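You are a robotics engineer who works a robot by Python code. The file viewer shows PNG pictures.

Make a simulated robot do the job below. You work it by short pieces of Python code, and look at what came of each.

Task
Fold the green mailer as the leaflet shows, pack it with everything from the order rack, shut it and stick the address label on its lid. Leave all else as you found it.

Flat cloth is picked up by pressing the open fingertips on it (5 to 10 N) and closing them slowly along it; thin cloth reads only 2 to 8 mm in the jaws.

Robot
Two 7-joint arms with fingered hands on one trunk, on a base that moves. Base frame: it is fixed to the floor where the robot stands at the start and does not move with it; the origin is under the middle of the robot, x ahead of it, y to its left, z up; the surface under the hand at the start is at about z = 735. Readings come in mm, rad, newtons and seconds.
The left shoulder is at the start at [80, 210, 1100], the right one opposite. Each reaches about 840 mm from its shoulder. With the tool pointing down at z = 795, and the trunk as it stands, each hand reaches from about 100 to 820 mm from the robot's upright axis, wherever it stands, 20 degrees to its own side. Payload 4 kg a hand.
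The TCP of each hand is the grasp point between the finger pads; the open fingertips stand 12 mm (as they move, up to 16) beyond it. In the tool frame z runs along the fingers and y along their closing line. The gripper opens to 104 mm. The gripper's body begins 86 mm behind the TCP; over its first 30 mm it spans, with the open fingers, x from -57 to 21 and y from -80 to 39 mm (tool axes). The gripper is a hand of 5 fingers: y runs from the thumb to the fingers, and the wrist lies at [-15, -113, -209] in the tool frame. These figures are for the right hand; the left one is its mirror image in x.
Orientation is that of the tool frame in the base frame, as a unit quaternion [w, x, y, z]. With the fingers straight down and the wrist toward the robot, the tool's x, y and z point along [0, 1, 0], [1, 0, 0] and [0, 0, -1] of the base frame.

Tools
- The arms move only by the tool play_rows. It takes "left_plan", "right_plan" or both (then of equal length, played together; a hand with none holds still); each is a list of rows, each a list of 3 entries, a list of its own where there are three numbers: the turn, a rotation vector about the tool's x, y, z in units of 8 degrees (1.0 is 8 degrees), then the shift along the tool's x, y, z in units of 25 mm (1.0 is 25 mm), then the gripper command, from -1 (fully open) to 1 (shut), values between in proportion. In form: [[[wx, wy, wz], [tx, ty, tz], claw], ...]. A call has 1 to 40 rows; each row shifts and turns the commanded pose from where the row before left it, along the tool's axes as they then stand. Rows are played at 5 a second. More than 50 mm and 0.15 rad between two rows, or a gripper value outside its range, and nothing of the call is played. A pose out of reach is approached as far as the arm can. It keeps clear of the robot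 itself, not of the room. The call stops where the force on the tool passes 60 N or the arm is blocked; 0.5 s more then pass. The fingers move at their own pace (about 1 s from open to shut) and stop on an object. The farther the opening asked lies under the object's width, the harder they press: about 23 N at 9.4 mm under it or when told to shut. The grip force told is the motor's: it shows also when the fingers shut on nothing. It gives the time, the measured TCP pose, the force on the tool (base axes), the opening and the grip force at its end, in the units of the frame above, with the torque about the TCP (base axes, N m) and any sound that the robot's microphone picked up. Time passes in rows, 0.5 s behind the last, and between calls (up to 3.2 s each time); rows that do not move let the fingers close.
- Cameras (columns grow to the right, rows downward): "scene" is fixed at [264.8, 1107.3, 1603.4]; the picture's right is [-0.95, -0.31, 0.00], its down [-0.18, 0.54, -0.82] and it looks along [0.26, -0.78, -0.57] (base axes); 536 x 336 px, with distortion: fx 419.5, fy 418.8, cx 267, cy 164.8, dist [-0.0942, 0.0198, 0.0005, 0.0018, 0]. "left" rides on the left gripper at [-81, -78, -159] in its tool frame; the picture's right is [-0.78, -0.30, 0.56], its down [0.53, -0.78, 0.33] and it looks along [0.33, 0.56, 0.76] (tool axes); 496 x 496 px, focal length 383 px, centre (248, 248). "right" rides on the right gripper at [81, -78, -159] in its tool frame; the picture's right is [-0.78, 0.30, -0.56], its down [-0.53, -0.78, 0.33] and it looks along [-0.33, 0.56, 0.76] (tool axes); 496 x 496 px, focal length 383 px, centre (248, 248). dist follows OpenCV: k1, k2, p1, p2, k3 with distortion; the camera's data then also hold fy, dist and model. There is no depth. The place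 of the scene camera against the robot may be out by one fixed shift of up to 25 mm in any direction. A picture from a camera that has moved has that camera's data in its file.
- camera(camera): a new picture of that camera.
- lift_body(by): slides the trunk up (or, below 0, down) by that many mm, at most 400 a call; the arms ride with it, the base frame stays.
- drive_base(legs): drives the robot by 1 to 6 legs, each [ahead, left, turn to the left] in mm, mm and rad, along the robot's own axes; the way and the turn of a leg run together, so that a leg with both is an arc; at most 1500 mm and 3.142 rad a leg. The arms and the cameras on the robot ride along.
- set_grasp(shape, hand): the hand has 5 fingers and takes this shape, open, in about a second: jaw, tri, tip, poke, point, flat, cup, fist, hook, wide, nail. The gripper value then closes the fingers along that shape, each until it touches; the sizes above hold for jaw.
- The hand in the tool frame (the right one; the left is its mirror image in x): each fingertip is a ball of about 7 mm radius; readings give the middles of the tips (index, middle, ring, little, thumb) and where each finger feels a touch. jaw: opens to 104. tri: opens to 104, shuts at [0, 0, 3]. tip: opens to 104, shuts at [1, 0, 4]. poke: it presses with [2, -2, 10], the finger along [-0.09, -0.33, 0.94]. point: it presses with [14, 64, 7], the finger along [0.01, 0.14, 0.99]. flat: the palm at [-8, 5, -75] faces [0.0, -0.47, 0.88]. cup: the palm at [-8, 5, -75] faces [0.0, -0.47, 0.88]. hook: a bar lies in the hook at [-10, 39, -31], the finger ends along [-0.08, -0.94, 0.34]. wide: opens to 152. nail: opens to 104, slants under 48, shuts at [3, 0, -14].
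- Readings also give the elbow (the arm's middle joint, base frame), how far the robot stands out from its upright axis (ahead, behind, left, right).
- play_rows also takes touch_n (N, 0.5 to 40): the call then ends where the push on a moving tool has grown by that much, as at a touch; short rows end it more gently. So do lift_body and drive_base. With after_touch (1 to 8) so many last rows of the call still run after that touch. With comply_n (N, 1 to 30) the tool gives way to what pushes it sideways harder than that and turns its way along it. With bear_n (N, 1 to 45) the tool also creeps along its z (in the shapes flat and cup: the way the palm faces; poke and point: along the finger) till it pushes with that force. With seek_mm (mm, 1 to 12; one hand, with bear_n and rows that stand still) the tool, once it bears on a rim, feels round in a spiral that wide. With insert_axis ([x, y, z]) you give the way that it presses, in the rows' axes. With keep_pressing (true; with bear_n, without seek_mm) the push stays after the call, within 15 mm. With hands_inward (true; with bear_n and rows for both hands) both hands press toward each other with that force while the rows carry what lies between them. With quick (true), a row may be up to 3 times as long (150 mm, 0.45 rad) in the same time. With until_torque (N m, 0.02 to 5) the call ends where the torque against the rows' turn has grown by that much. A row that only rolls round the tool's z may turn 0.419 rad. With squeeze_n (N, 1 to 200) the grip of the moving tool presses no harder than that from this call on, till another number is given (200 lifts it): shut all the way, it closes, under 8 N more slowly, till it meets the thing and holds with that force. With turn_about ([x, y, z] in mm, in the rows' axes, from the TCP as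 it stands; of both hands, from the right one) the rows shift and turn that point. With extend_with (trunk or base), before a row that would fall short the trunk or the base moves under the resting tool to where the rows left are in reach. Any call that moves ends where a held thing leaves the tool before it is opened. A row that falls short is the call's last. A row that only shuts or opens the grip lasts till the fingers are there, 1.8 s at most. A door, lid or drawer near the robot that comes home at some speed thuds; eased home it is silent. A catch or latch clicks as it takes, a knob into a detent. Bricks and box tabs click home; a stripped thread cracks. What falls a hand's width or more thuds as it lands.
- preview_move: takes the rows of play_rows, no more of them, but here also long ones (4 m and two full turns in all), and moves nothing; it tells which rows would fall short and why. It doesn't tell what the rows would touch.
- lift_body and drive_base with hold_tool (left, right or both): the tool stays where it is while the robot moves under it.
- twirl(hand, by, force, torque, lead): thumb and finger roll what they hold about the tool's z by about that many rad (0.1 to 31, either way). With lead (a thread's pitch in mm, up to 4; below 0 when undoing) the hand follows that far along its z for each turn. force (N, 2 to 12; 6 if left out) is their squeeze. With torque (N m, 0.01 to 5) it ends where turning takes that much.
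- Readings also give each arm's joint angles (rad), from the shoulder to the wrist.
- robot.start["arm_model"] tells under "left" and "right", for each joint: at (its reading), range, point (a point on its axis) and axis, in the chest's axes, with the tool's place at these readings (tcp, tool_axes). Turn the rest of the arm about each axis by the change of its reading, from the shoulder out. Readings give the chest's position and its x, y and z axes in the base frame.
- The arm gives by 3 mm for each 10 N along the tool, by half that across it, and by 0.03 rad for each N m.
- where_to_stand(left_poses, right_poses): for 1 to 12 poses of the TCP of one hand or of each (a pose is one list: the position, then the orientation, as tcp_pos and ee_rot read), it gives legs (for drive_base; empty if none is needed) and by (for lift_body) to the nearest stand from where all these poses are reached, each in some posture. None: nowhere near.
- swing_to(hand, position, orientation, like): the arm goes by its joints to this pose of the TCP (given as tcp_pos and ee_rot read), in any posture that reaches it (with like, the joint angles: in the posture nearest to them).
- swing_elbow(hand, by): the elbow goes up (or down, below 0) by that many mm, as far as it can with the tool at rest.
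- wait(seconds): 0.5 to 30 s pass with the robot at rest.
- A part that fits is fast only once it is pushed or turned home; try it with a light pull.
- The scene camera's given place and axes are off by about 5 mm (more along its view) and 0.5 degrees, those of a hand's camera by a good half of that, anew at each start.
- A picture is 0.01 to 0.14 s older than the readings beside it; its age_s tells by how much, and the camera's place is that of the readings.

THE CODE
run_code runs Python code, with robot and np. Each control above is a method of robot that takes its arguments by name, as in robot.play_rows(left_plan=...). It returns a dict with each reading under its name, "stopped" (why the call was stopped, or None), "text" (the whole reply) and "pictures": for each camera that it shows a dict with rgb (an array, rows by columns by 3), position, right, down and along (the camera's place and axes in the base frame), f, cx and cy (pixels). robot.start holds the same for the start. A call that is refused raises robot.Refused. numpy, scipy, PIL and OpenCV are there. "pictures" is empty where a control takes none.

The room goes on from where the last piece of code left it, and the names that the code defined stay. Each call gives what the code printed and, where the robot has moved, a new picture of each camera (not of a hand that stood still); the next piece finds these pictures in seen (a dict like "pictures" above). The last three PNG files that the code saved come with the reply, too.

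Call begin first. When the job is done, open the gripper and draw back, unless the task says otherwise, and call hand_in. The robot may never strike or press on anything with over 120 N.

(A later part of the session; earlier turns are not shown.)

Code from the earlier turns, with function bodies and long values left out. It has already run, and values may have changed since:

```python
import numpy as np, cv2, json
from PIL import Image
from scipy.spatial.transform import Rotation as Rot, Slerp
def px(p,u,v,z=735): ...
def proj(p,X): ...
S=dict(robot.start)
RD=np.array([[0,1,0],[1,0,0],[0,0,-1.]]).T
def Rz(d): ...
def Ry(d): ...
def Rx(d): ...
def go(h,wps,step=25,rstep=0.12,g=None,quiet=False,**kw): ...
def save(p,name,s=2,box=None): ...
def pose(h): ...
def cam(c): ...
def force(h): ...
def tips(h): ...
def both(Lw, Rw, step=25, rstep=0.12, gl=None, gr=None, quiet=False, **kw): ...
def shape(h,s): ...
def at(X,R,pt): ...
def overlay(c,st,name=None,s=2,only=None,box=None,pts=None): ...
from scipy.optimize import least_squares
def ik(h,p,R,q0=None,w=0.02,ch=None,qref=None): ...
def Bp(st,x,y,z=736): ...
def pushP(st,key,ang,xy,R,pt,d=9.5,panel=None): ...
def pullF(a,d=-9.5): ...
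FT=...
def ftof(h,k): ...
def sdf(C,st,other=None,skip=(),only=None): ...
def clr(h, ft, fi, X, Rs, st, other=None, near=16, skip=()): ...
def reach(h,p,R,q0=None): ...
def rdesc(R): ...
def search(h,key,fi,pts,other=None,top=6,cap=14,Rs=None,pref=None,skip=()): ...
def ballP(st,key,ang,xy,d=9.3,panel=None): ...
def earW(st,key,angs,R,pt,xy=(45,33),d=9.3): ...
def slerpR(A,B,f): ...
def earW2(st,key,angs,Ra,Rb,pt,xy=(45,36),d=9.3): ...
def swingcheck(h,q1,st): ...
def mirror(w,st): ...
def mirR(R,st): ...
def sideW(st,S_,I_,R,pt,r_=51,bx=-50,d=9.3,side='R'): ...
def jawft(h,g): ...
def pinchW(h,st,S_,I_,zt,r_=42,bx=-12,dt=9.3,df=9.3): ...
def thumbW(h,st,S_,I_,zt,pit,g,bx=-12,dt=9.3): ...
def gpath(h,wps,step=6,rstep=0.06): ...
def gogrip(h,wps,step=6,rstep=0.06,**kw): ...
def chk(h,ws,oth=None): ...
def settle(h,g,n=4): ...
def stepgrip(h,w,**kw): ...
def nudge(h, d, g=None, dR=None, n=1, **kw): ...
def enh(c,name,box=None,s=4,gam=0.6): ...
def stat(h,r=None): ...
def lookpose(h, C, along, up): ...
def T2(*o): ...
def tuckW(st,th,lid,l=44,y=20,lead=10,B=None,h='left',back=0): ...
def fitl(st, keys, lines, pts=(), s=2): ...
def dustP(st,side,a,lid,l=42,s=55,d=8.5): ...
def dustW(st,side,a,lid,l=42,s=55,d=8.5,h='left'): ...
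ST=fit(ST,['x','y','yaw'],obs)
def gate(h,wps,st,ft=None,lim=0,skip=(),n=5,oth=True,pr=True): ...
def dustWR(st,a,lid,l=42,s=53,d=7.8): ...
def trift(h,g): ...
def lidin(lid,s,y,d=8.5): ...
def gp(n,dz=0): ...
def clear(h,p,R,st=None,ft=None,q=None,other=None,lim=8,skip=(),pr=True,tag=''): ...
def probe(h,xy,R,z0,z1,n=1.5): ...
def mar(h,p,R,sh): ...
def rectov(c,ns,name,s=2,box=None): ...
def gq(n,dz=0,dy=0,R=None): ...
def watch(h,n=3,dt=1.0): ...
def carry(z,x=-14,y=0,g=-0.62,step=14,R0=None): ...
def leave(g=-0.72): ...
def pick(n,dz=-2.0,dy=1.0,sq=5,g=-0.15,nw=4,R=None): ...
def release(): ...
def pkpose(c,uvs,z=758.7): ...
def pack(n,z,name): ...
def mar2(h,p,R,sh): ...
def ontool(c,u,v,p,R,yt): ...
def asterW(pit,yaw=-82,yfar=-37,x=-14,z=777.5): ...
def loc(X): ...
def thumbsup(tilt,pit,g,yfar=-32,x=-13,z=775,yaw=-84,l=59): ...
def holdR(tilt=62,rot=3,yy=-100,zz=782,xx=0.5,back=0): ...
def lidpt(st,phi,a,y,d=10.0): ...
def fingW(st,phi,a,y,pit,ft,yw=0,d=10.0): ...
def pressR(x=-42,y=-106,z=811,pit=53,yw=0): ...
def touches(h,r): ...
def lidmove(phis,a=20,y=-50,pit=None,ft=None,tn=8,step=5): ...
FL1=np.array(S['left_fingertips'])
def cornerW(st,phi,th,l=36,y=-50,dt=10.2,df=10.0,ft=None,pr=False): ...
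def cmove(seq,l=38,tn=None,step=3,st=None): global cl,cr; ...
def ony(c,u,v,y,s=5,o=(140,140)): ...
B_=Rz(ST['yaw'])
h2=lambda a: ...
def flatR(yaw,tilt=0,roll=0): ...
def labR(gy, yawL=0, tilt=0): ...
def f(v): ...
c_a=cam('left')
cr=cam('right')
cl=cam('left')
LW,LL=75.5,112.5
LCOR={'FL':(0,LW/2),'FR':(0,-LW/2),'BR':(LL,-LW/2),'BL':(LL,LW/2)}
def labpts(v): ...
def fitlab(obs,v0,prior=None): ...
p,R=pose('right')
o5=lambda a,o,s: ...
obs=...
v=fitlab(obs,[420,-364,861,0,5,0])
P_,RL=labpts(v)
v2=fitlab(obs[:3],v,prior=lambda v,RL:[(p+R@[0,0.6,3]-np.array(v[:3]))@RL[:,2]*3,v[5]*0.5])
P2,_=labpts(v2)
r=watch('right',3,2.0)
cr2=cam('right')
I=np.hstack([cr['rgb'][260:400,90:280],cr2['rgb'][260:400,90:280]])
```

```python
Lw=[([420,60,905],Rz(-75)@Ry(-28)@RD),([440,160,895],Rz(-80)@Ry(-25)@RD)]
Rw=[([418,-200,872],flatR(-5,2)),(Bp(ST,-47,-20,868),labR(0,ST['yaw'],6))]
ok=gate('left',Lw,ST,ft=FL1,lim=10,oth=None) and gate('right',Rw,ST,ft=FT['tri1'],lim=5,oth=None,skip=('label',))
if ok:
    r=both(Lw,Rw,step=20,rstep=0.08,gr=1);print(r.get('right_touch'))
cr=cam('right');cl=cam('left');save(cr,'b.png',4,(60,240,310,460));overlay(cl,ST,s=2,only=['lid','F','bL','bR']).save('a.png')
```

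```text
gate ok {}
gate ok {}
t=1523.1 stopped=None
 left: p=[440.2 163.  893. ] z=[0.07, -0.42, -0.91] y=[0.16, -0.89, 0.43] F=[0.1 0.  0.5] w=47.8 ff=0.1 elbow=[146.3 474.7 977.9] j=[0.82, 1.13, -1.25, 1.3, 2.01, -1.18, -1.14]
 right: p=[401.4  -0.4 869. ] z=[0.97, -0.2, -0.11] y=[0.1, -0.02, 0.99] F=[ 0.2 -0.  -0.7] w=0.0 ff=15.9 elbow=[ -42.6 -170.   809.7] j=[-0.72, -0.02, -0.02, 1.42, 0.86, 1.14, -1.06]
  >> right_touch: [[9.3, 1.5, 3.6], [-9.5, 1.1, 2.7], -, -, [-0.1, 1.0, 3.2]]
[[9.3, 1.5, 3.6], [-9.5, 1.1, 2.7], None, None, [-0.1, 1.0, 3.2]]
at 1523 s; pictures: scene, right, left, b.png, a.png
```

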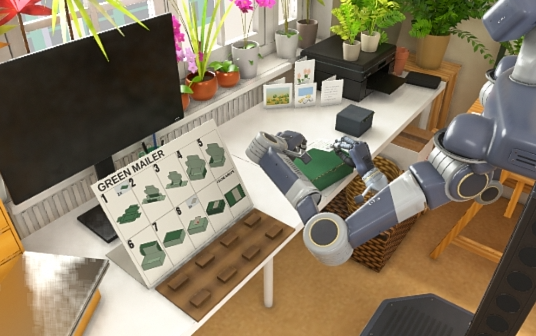

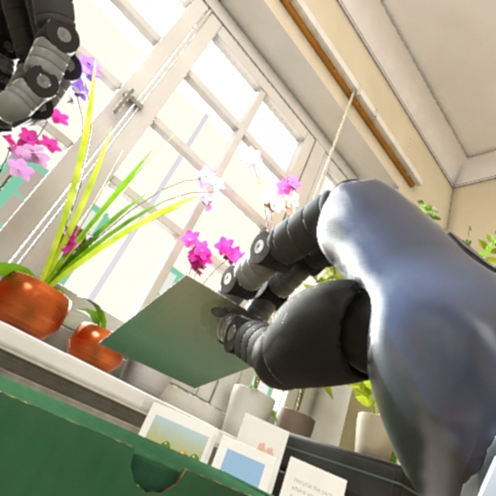

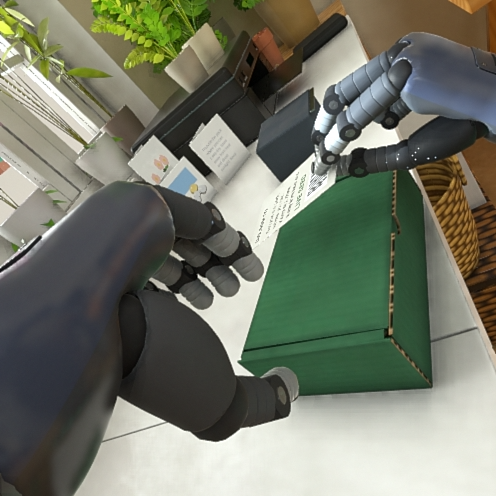

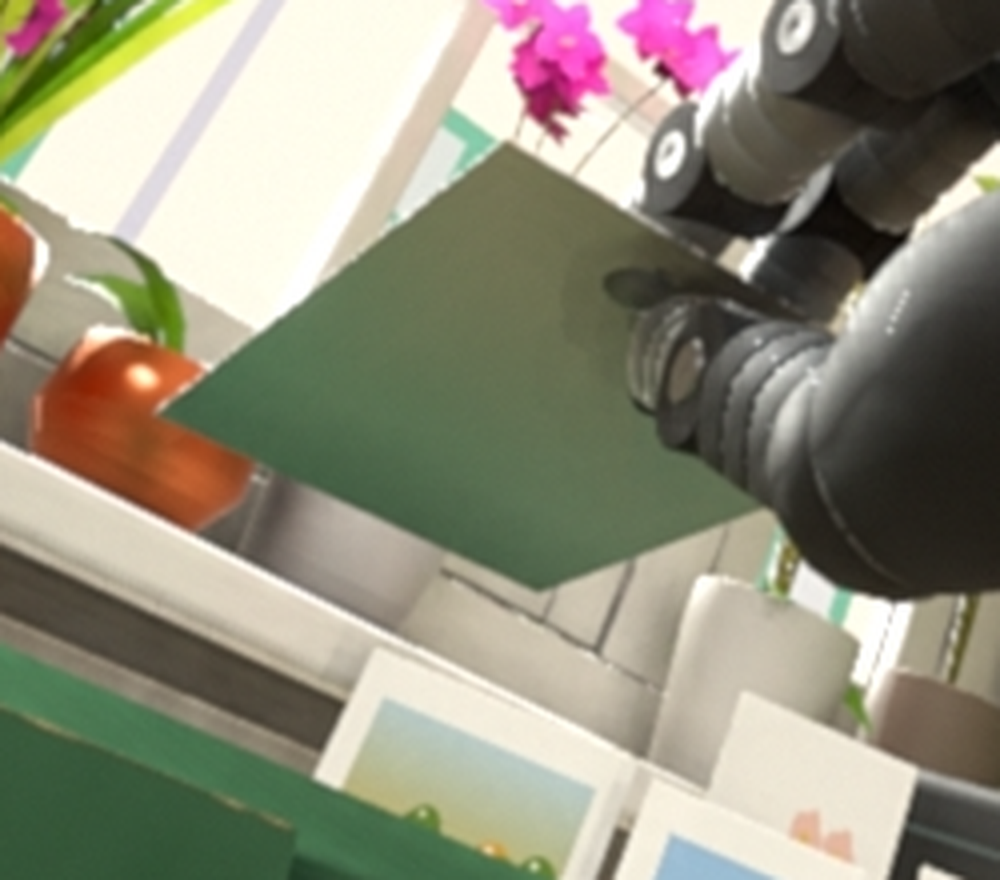

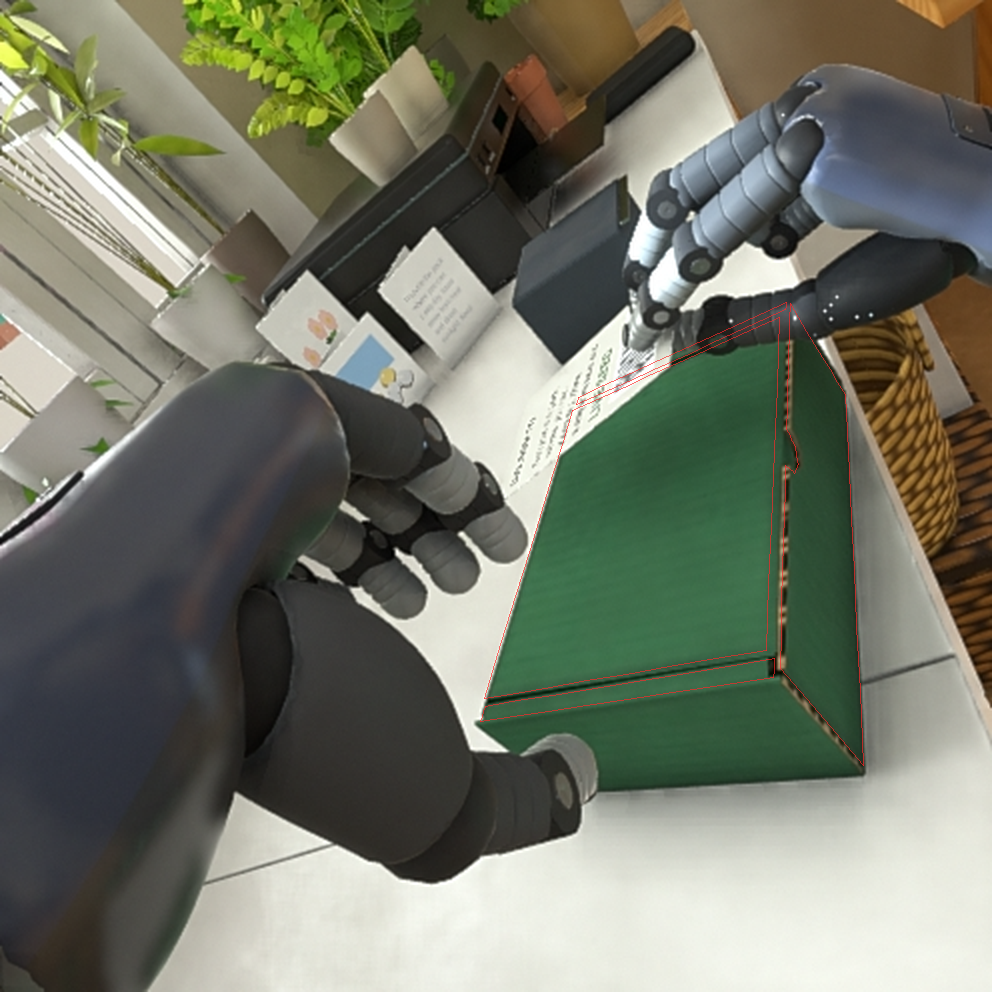

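```python
p,R=pose('right')
obs=[(cr,'FL',o5((508,141),(60,240),4)),(cr,'BL',o5((158,411),(60,240),4)),(cr,'BR',o5((540,591),(60,240),4)),(cl,'BL',h2((503,497))),(cl,'FL',h2((672,363)))]
v=fitlab(obs,list(p)+[-11,14,0],prior=lambda v,RL:[(p+R@[0,1,3]-np.array(v[:3]))@RL[:,2]*1]);P_,RL=labpts(v)
print({k_:np.round(R.T@(a-p),1).tolist() for k_,a in P_.items()});print({k_:loc(a).tolist() for k_,a in P_.items()})
v2=fitlab(obs[:3],v,prior=lambda v,RL:[(p+R@[0,1,3]-np.array(v[:3]))@RL[:,2]*3,(v[5]+1)*0.3]);P2,_=labpts(v2);print({k_:np.round(R.T@(a-p),1).tolist() for k_,a in P2.items()})
FRc=np.array(S['right_fingertips']);print(np.round(FRc,1))
def placeR(Pt,hand_tilt,gap,xfar=57.5,yc=-19.8):
    # Pt: label corners in tool frame; far edge 'gap' above the lid, square to the box
    e=Pt['BL']-Pt['BR'];m=(Pt['BL']+Pt['BR'])/2;R0=labR(0,ST['yaw'],hand_tilt)
    a=R0@e/np.linalg.norm(e);t=Rz(ST['yaw'])[:,1];R1=Rot.from_rotvec(np.cross(a,t)).as_matrix()@R0
    return Bp(ST,xfar,yc,802.2+gap)-R1@m,R1
Pt={k_:R.T@(a-p) for k_,a in P_.items()}
for ht in (6,10,14,18):
    p1,R1=placeR(Pt,ht,0);print(ht,loc(p1),loc(p1+R1@Pt['FL']),end=' ');clear('right',p1,R1,ST,FRc,ik('right',p1,R1)[0],None,14)
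save(cl,'a.png',6,(230,140,370,270))
```

```text
[392.7   2.4 871.  -10.6  15.   -2. ] res [1.9, -1.0, 0.7, 0.3, 1.8, -0.2, -2.0, 4.5, 0.0, 1.7, 1.8]
{'FL': [38.6, -0.3, -10.1], 'FR': [-36.8, 2.4, -8.4], 'BR': [-34.8, -15.1, 102.8], 'BL': [40.6, -17.7, 101.0]}
{'FL': [-57.7, 20.2, 869.8], 'FR': [-55.7, -55.2, 872.3], 'BR': [53.0, -53.3, 843.1], 'BL': [51.0, 22.1, 840.6]}
[397.1   0.8 871.7 -10.5  15.3  -1.5] res [0.0, -0.1, 0.3, 0.2, -0.3, -0.1, 0.1, -0.2]
{'FL': [38.0, 1.2, -5.6], 'FR': [-37.5, 3.2, -3.8], 'BR': [-35.3, -14.7, 107.3], 'BL': [40.1, -16.7, 105.5]}
[[  9.3   5.3   4. ]
 [-10.3   6.1   2.9]
 [-25.   -4.1 -64.9]
 [-37.2  -5.9 -70.6]
 [  0.3  -3.7   1.2]]
6 [-42.2 -20.9 829.1] [-51.2  17.9 831.1]  F/thumb2:-1 F/thumb3:7 F/thumb1:9 lid/thumb2:0 lid/thumb3:3 lid/thumb1:14 tuck/thumb2:0 tuck/thumb3:4 tuck/thumb1:14
10 [-40.1 -20.9 836. ] [-48.9  17.9 838.6]  F/thumb2:7 F/thumb1:12 F/thumb3:14 lid/thumb2:8 lid/thumb3:11 tuck/thumb2:8 tuck/thumb3:12
14 [-37.5 -20.9 842.7] [-46.1  17.9 846. ]  clear
18 [-34.4 -20.9 849.2] [-42.8  17.9 853.1]  clear
at 1523 s; pictures: a.png
```

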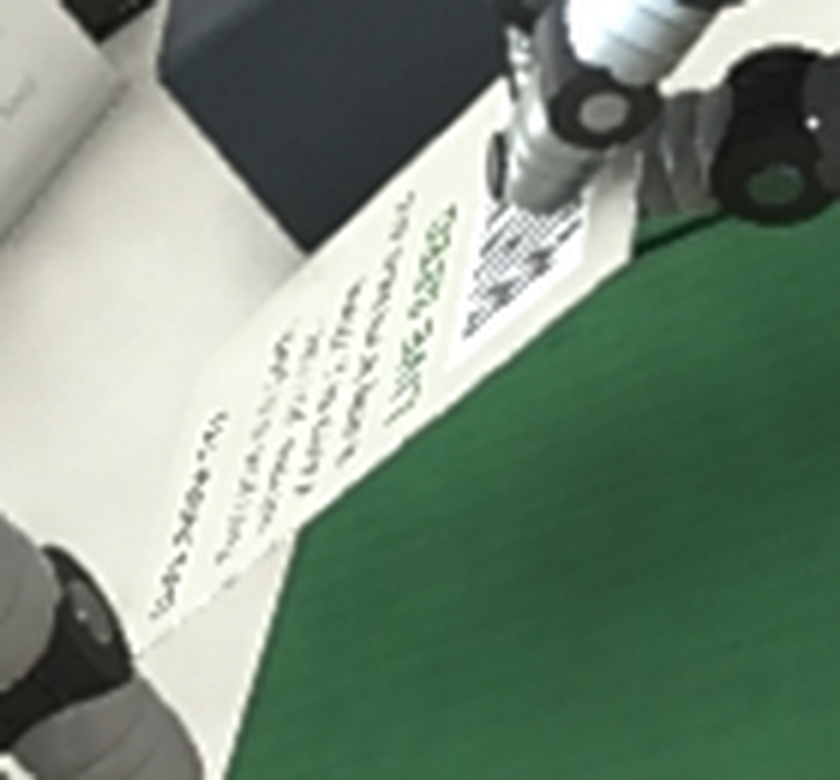

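```python
Pt={k_:(R.T@(P_[k_]-p)*0.35+R.T@(P2[k_]-p)*0.65) for k_ in P_}
shape('left','poke')
Rv=Rz(ST['yaw']-72)@Ry(-18)@RD
Lw=[(Bp(ST,30,90,865),Rv)];Rw=[placeR(Pt,9.5,6,56.5)]
ok=gate('left',Lw,ST,ft=ftof('left','poke'),lim=10) and gate('right',Rw,ST,ft=FRc,lim=5,skip=('label',))
if ok:
    r=both(Lw,Rw,step=8,rstep=0.05,gr=1);print(r.get('right_touch'))
cr=cam('right');cl=cam('left');save(cr,'b.png',4,(60,240,310,460))
TG=np.array([Bp(ST,x_,y_,802.2) for x_,y_ in((57.5,18),(57.5,-57.6),(-55,-57.6),(-55,18))])
overlay(cl,ST,s=2,only=['lid','F','bL','bR'],pts=TG).save('a.png')
```

```text
gate ok {}
gate ok {'0:F/thumb2': 13}
t=1527.9 stopped=None
 left: p=[498.9  88.1 865.4] z=[0.04, -0.31, -0.95] y=[0.1, -0.95, 0.31] F=[-0.4 -0.1  1.1] w=0.0 ff=0.0 elbow=[ 226.1  404.3 1004.8] j=[0.44, 1.24, -1.24, 0.92, 1.99, -1.17, -1.21]
 right: p=[404.2  -4.7 840.8] z=[0.96, -0.22, -0.16] y=[0.15, -0.06, 0.99] F=[-0.4  0.3  0.1] w=0.0 ff=16.1 elbow=[ -38.7 -167.7  811.3] j=[-0.72, -0.0, -0.03, 1.35, 0.92, 1.19, -1.04]
  >> right_touch: [[9.3, -0.2, 4.8], [-10.3, 0.6, 3.9], -, -, [0.6, 0.2, 2.9]]
[[9.3, -0.2, 4.8], [-10.3, 0.6, 3.9], None, None, [0.6, 0.2, 2.9]]
at 1528 s; pictures: scene, right, left, b.png, a.png
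```

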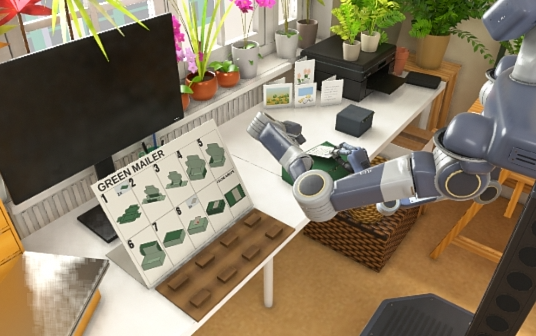

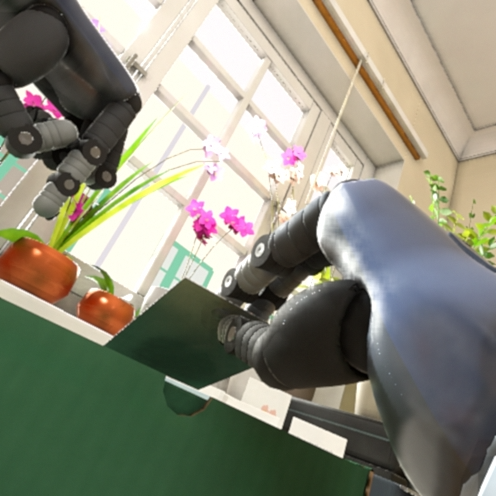

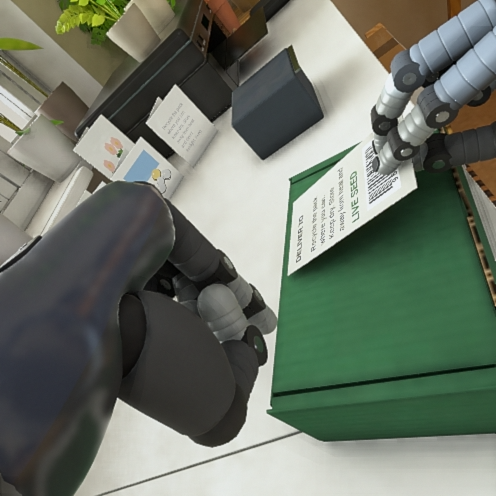

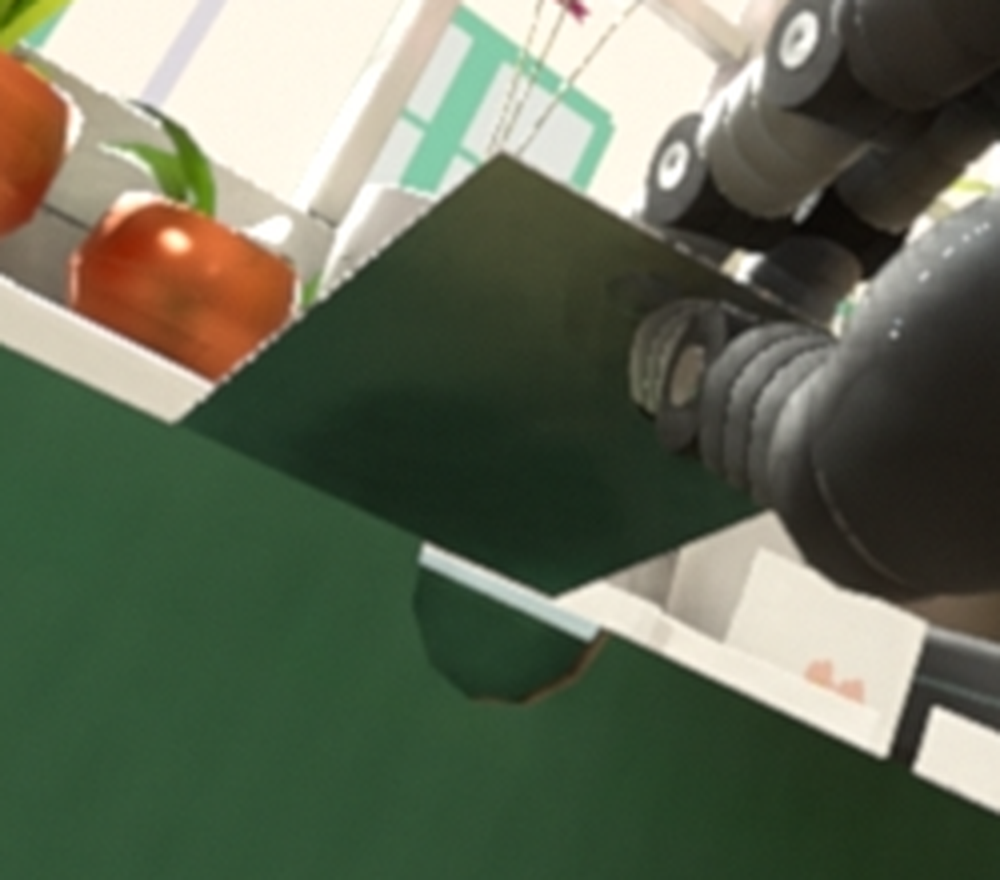

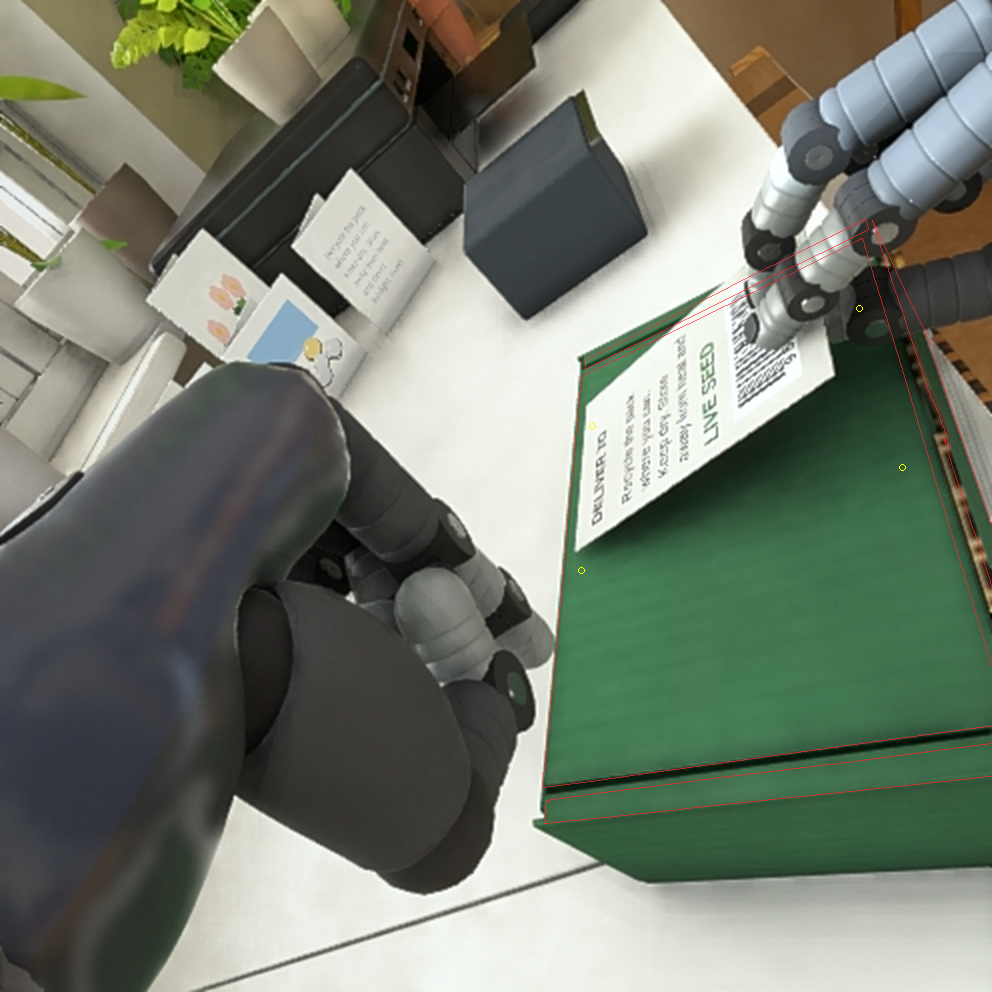

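```python
p,R=pose('right')
obs=[(cl,'BL',h2((576,550))),(cl,'BR',h2((587,402))),(cl,'FL',h2((835,376))),(cr,'FL',o5((503,152),(60,240),4)),(cr,'BR',o5((553,597),(60,240),4))]
v=fitlab(obs,list(p)+[-11,18,0],prior=lambda v,RL:[(p+R@[0,0.5,3]-np.array(v[:3]))@RL[:,2]*1]);P_,RL=labpts(v)
print({k_:np.round(R.T@(a-p),1).tolist() for k_,a in P_.items()});print({k_:loc(a).tolist() for k_,a in P_.items()})
for n,uv,z in [('BL',(576,550),808),('BR',(587,402),808),('hingeL',(545,786),802.2),('hingeR',(582,372),802.2),('cornerL',(533,822),802.2),('cornerR',(577,357),802.2),('notchL',(960,482),801),('notchR',(940,433),801)]:print(n,loc(px(cl,*h2(uv),z)))
```

```text
[397.1  -4.  842.5 -12.9  17.9  -1.3] res [0.3, 0.5, 0.6, 2.3, -0.8, 1.6, 1.5, -0.5, 2.1, -1.3, 1.5]
{'FL': [36.8, -1.3, -7.4], 'FR': [-38.6, 2.4, -7.1], 'BR': [-39.0, -14.0, 104.2], 'BL': [36.4, -17.7, 103.9]}
{'FL': [-50.5, 14.9, 841.7], 'FR': [-51.6, -60.6, 843.4], 'BR': [55.4, -62.9, 808.9], 'BL': [56.6, 12.6, 807.2]}
BL [ 56.3  12.7 808. ]
BR [ 57.  -67.5 808. ]
hingeL [ 65.1  97.  802.2]
hingeR [ 65.8 -98.4 802.2]
cornerL [ 68.5 107.6 802.2]
cornerR [  69.8 -111.8  802.2]
notchL [-67.5  28.3 801. ]
notchR [-66.5   9.  801. ]
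at 1528 s; pictures: none, as the robot has not moved
```

```python
def trim(h,C,d,rv):
    p,R=pose(h);rvW=B_@np.array(rv,float);dR=Rot.from_rotvec(np.radians(rvW)).as_matrix();dp=(C+dR@(p-C))-p+B_@np.array(d,float)
    return nudge(h,dp,dR=rvW,n=3)
C=(P_['BL']+P_['BR'])/2
r=trim('right',C,[0.2,4.5,-3.5],[1.0,0,1.0])
cr=cam('right');cl=cam('left');overlay(cl,ST,s=4,only=['lid','F','bL','bR'],pts=TG,box=(250,100,496,420)).save('a.png');save(cr,'b.png',4,(60,240,310,460))
```

```text
right p [405.3  -2.6 836.2] w 0.0 ff 15.9 F [-0.2 -0.1 -0.2] []
at 1529 s; pictures: scene, right, a.png, b.png
```

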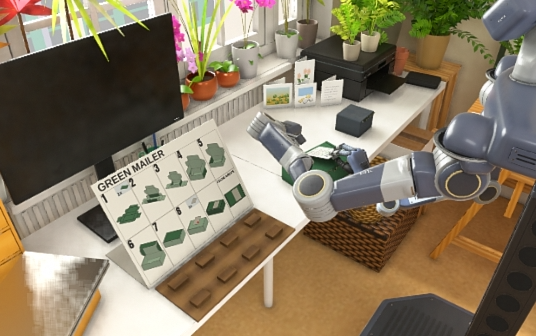

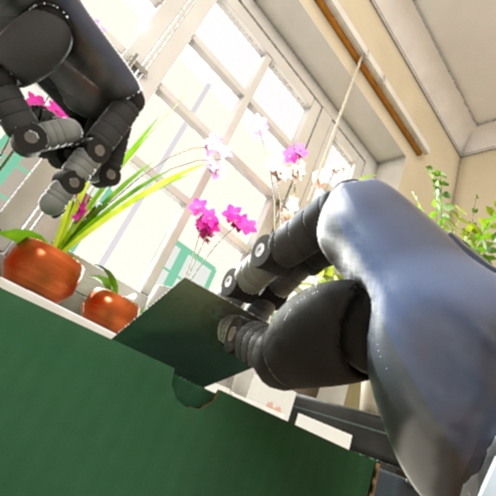

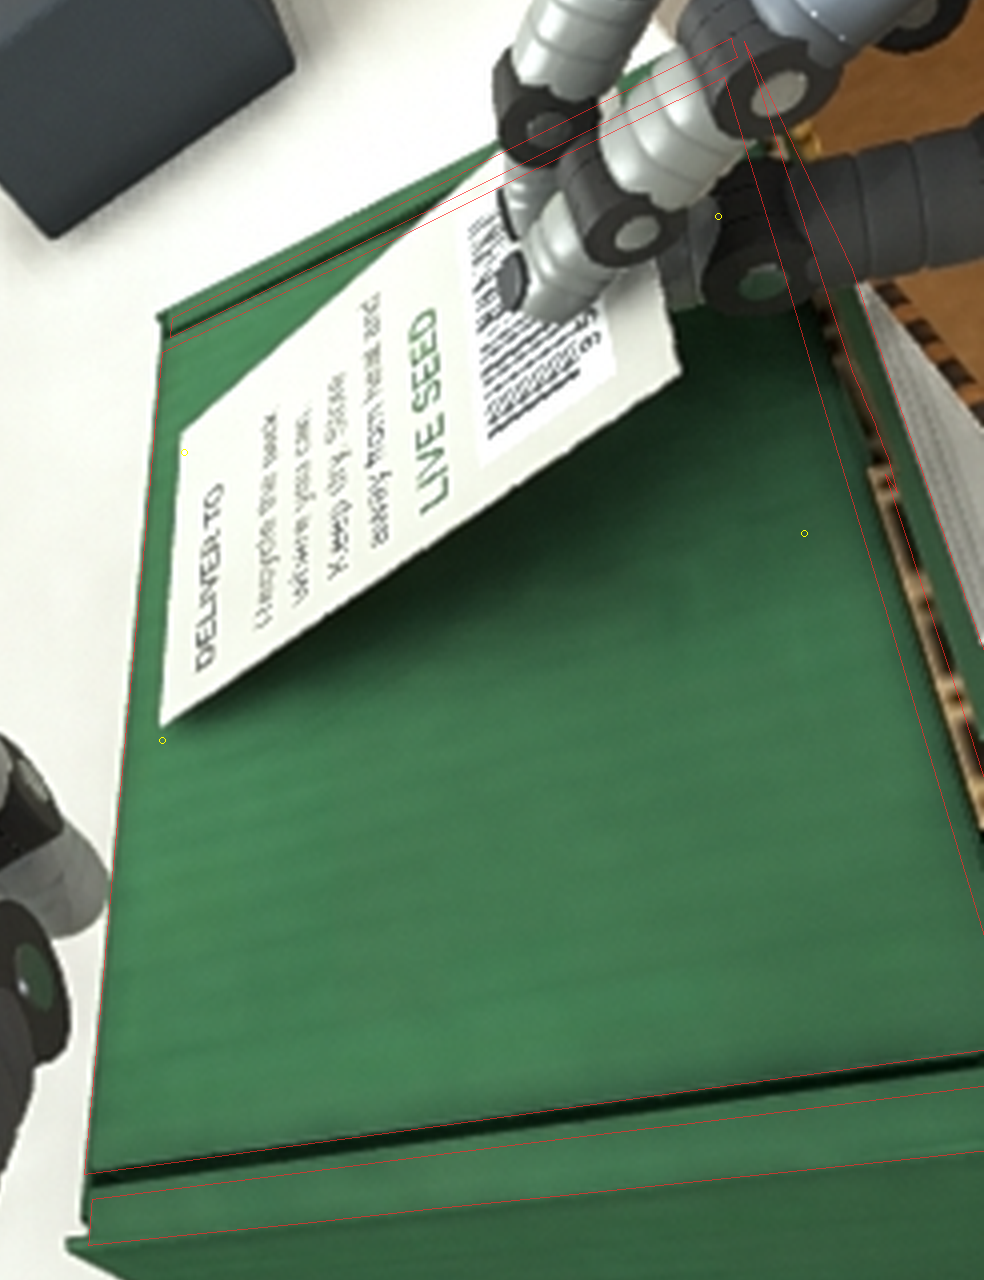

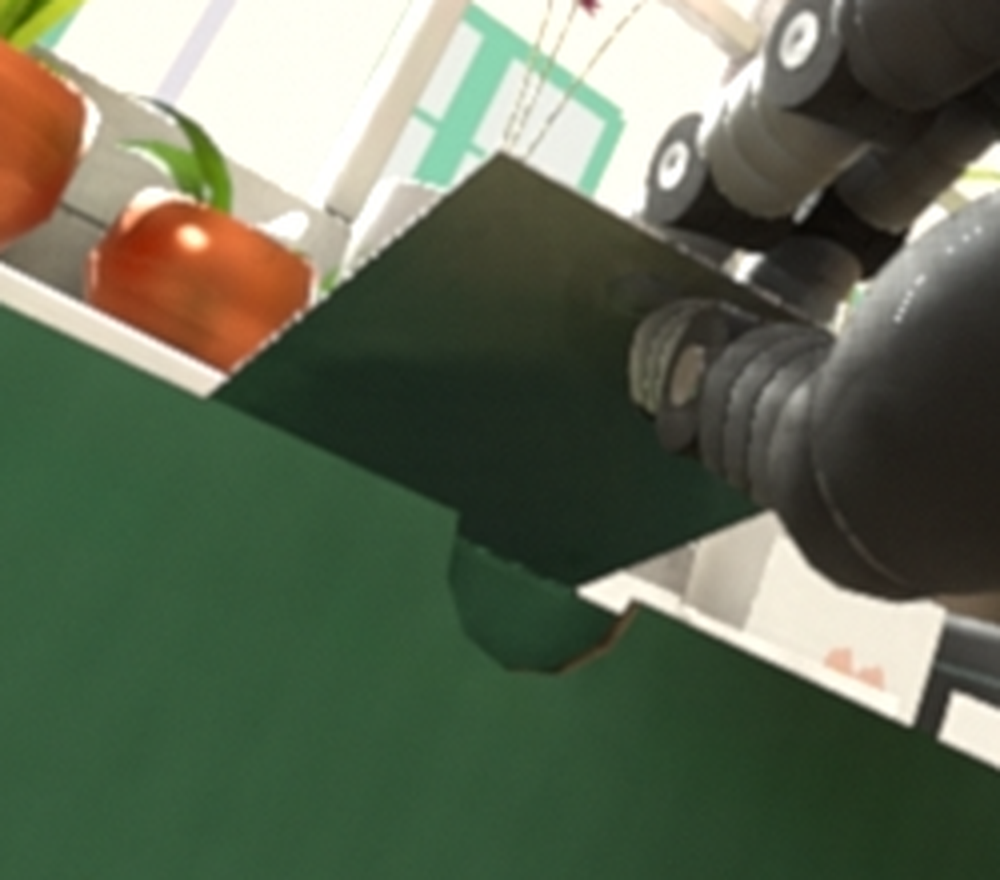

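```python
r=nudge('right',B_@np.array([-0.3,1.5,-2.0]),n=2)
ptk=np.array(S['left_fingertips'][0]);print(ptk)
c_a=cam('left');overlay(c_a,ST,s=4,only=['lid'],pts=TG,box=(250,100,496,420)).save('c.png')
Rv=Rz(ST['yaw']-78)@Ry(-20)@RD
w=[at(Bp(ST,52,10,845),Rv,ptk),at(Bp(ST,51,-19,824),Rv,ptk)]
if gate('left',w,ST,ft=ftof('left','poke'),lim=6):
    r=go('left',w,step=12,touch_n=3,quiet=True);stat('left',r);print(loc(tips('left')[0]))
cr=cam('right');cl=cam('left');overlay(cl,ST,s=2,only=['lid'],pts=TG).save('a.png');save(cr,'b.png',2)
```

```text
right p [403.2  -0.6 835.3] w 0.0 ff 15.8 F [-0.1 -0.   0.4] []
[-3.4  0.2  2.9]
gate ok {'1:lid/index3': 14}
left p [501.7 -20.  826.8] w 0.0 ff 0.0 F [ 0.4  0.1 -0.6] []
[ 51.5 -19.3 824.1]
at 1535 s; pictures: scene, left, c.png, a.png, b.png
```

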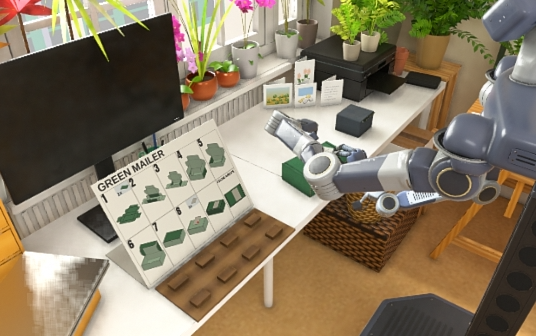

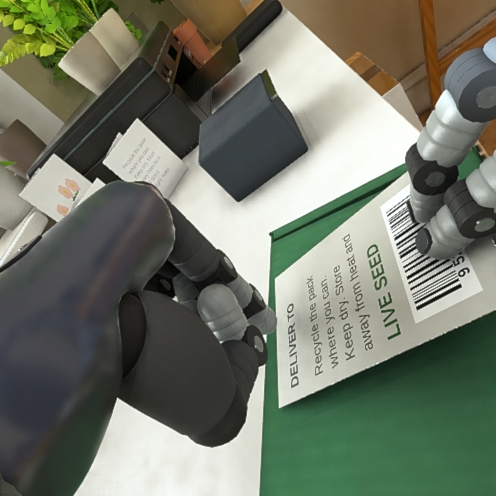

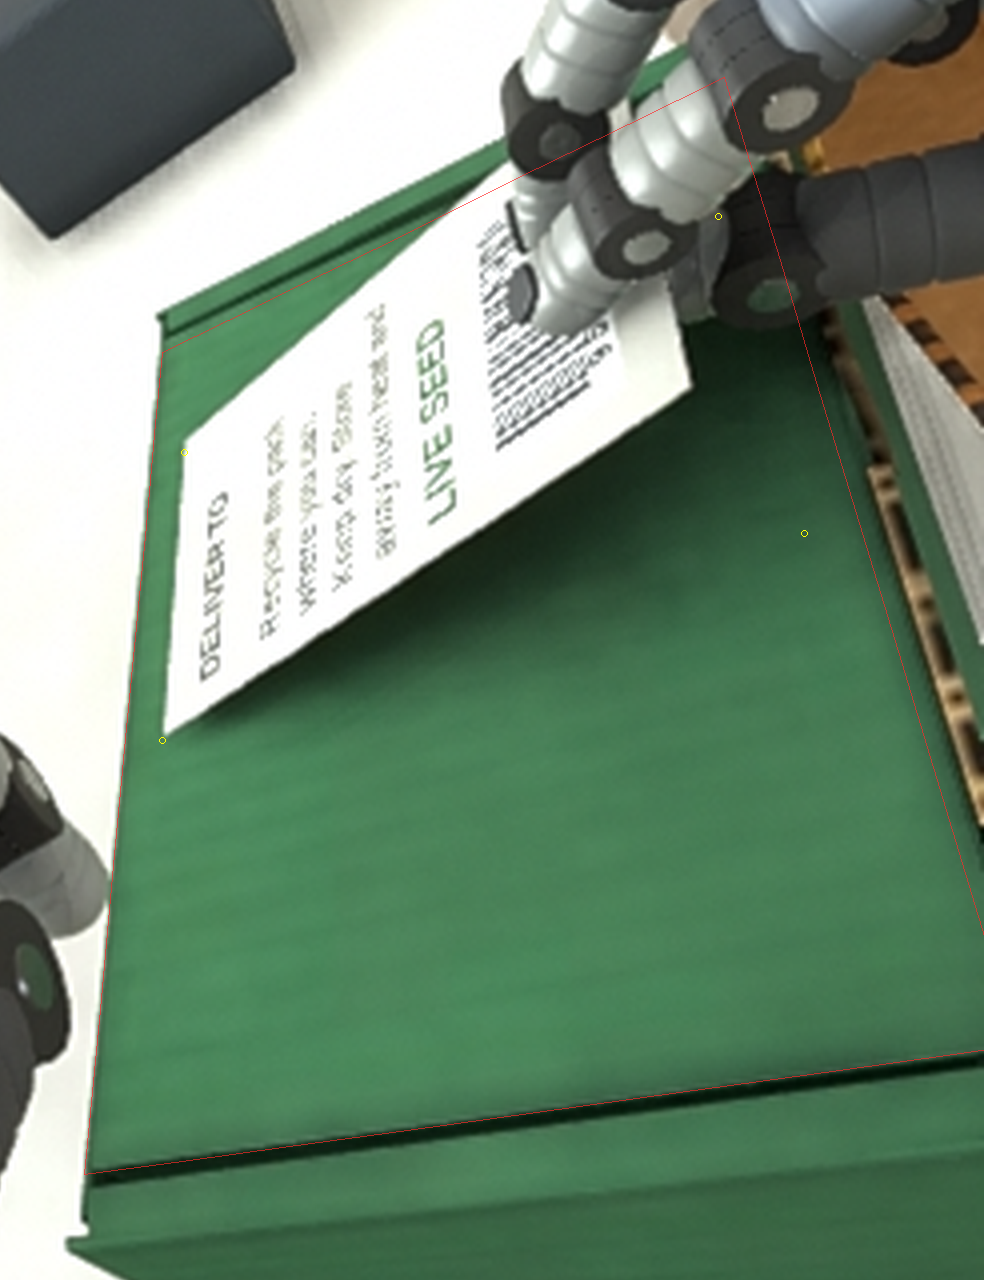

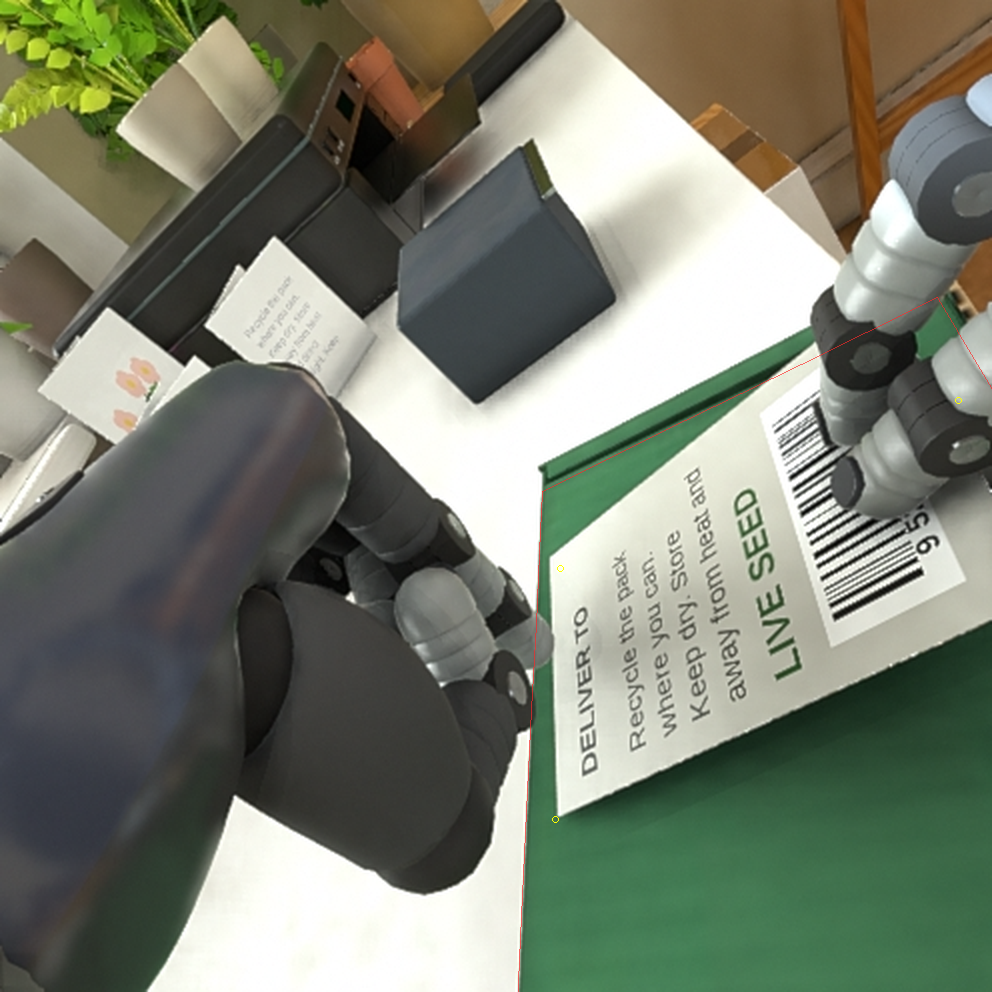

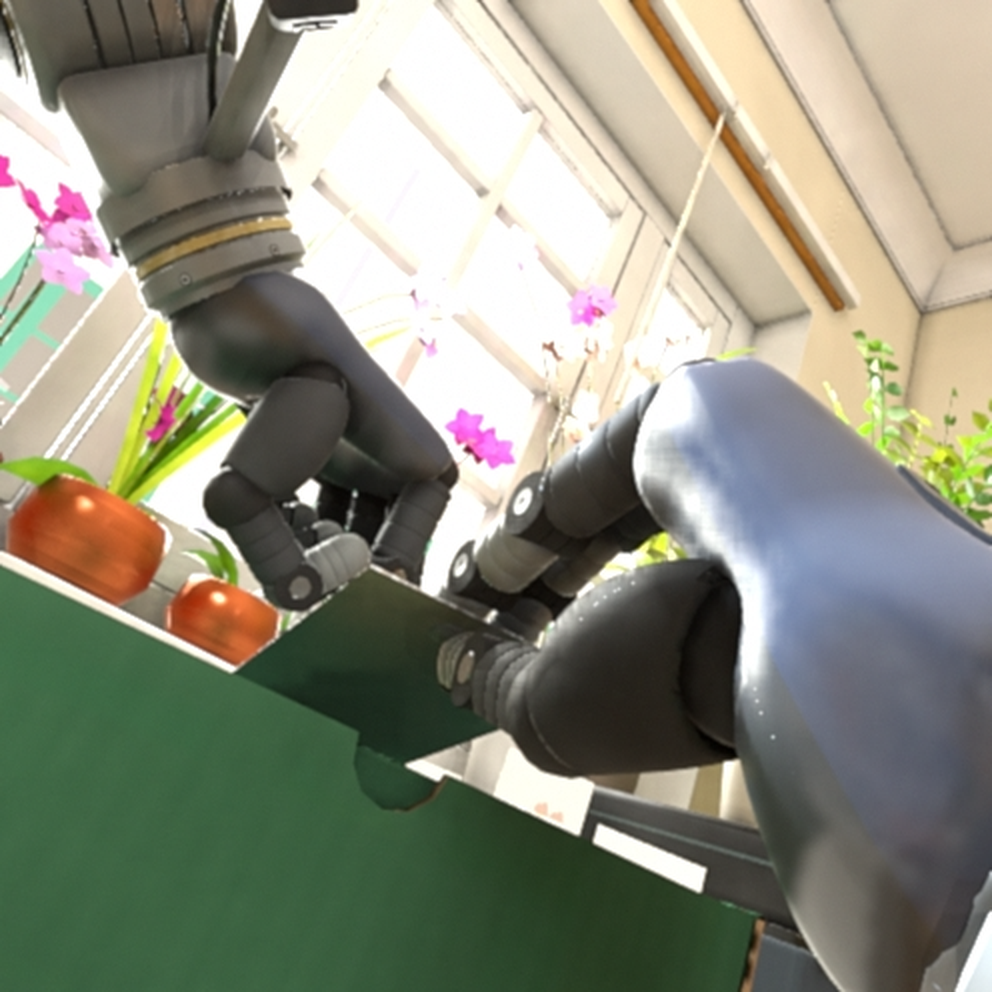

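```python
p,R=pose('right')
for n,uv,z in [('BL',(558,816),802.5),('BR',(550,556),802.5),('hingeR',(543,485),802.2),('hinge',(531,760),802.2),('hinge2',(520,985),802.2),('cornerR',(539,467),802.2)]:print(n,loc(px(cl,*h2(uv),z)))
def fitlab2(obs,lines,v0,prior):
    def f(v):
        P_,R=labpts(v);e=[proj(c,P_[n])[0]-np.array(uv) for c,n,uv in obs]
        for c,A,B2,uv in lines:
            a,b=proj(c,P_[A])[0],proj(c,P_[B2])[0];n=np.array([b[1]-a[1],a[0]-b[0]]);n/=np.linalg.norm(n);e.append([(np.array(uv)-a)@n])
        e.append(prior(v,R));return np.concatenate(e)
    r=least_squares(f,v0);print(np.round(r.x,1),'res',np.round(r.fun,1).tolist());return r.x
v=fitlab2([(cl,'BL',h2((558,816))),(cl,'BR',h2((550,556))),(cr,'FL',h2((372,565)))],[(cl,'BL','FL',h2((990,627))),(cl,'BR','FR',h2((810,347))),(cr,'BL','FL',h2((240,670))),(cr,'BR','FR',h2((410,762))),(cr,'BR','FR',h2((497,730)))],v,lambda v,RL:[(p+R@[0,0.5,3]-np.array(v[:3]))@RL[:,2]*1])
P_,RL=labpts(v);print({k_:np.round(R.T@(a-p),1).tolist() for k_,a in P_.items()});print({k_:loc(a).tolist() for k_,a in P_.items()})
save(cl,'a.png',5,(240,210,420,440))
```

```text
BL [ 56.5  17.4 802.5]
BR [ 61.7 -64.4 802.5]
hingeR [ 66.  -98.5 802.2]
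hinge [ 65.6   1.4 802.2]
hinge2 [ 65.7  51.1 802.2]
cornerR [  68.3 -108.9  802.2]
[398.3  -0.9 837.2 -12.4  16.9  -4.9] res [0.9, -0.9, 0.3, 0.3, -1.4, 0.4, -1.5, 0.9, -0.6, -0.5, -1.5, 0.7]
{'FL': [36.3, -3.6, -5.2], 'FR': [-38.6, 5.6, -4.8], 'BR': [-39.7, -9.0, 106.8], 'BL': [35.3, -18.1, 106.3]}
{'FL': [-50.9, 18.1, 834.1], 'FR': [-50.1, -57.2, 840.2], 'BR': [57.5, -58.7, 807.5], 'BL': [56.7, 16.5, 801.4]}
at 1535 s; pictures: a.png
```

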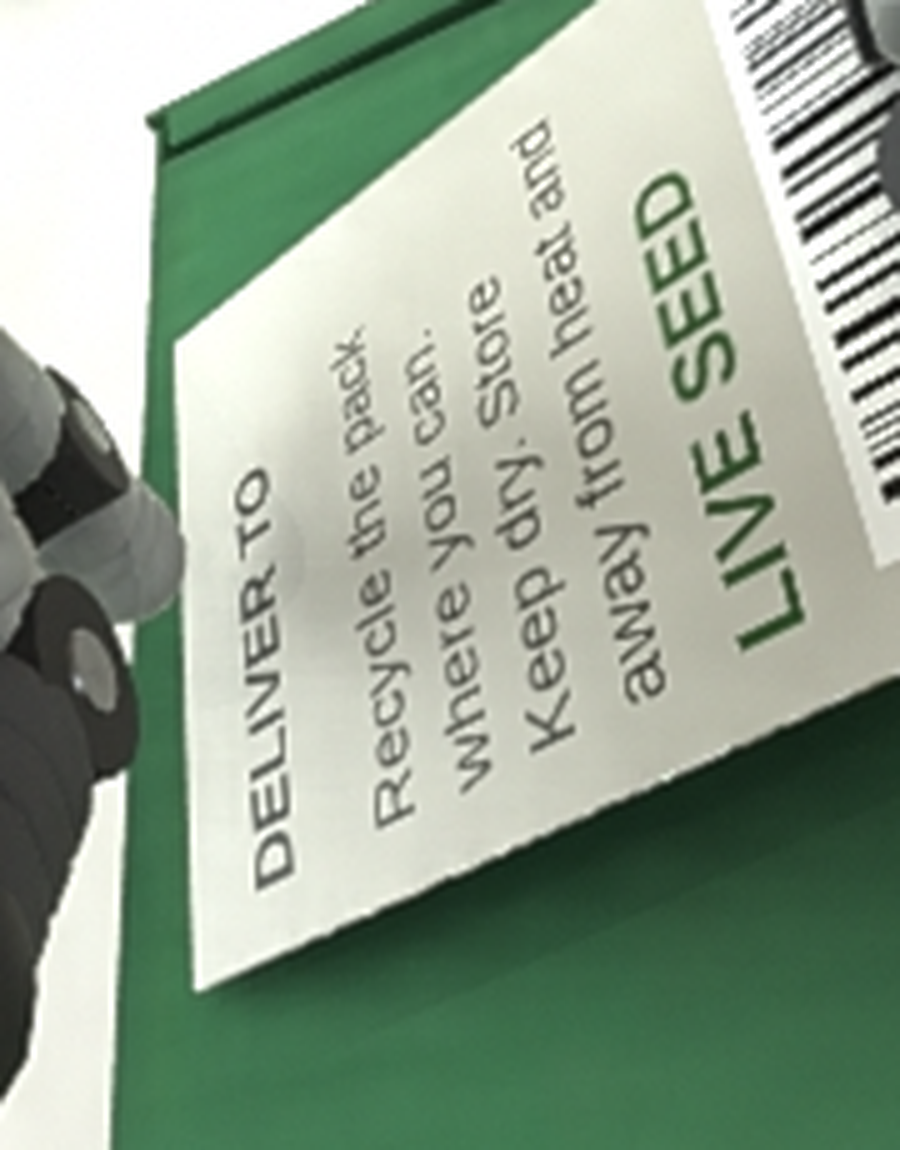

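```python
ax=B_.T@(P_['BL']-P_['FL']);ax/=np.linalg.norm(ax)
r=trim('right',P_['BL'],[0,0.6,0.3],ax*3.8+np.array([0,0,0.7]))
r=go('left',[at(Bp(ST,50,-19,808),Rv,ptk)],step=1.5,touch_n=2.5,quiet=True);stat('left',r);touches('left',r);print(loc(tips('left')[0]))
cr=cam('right');cl=cam('left');save(cl,'a.png',2);save(cr,'b.png',4,(60,240,310,460))
for_=force('right');print(for_)
```

```text
right p [403.5  -1.8 833.3] w 0.0 ff 16.3 F [-0.1 -0.3  0.2] []
left p [501.1 -18.5 814.1] w 0.0 ff 0.0 F [0.1 0.6 0.4] ["stopped in row 11 (left hand): the force on the tool changed by as much as was asked; the commanded pose now lies on the row's line, as far along as the tool got"]
left touch [[51.1, -20.1, 804.2], None, None, None, None]
[ 51.8 -18.3 811.5]
[-0.3  0.1  0.7]
at 1538 s; pictures: scene, right, left, a.png, b.png
```

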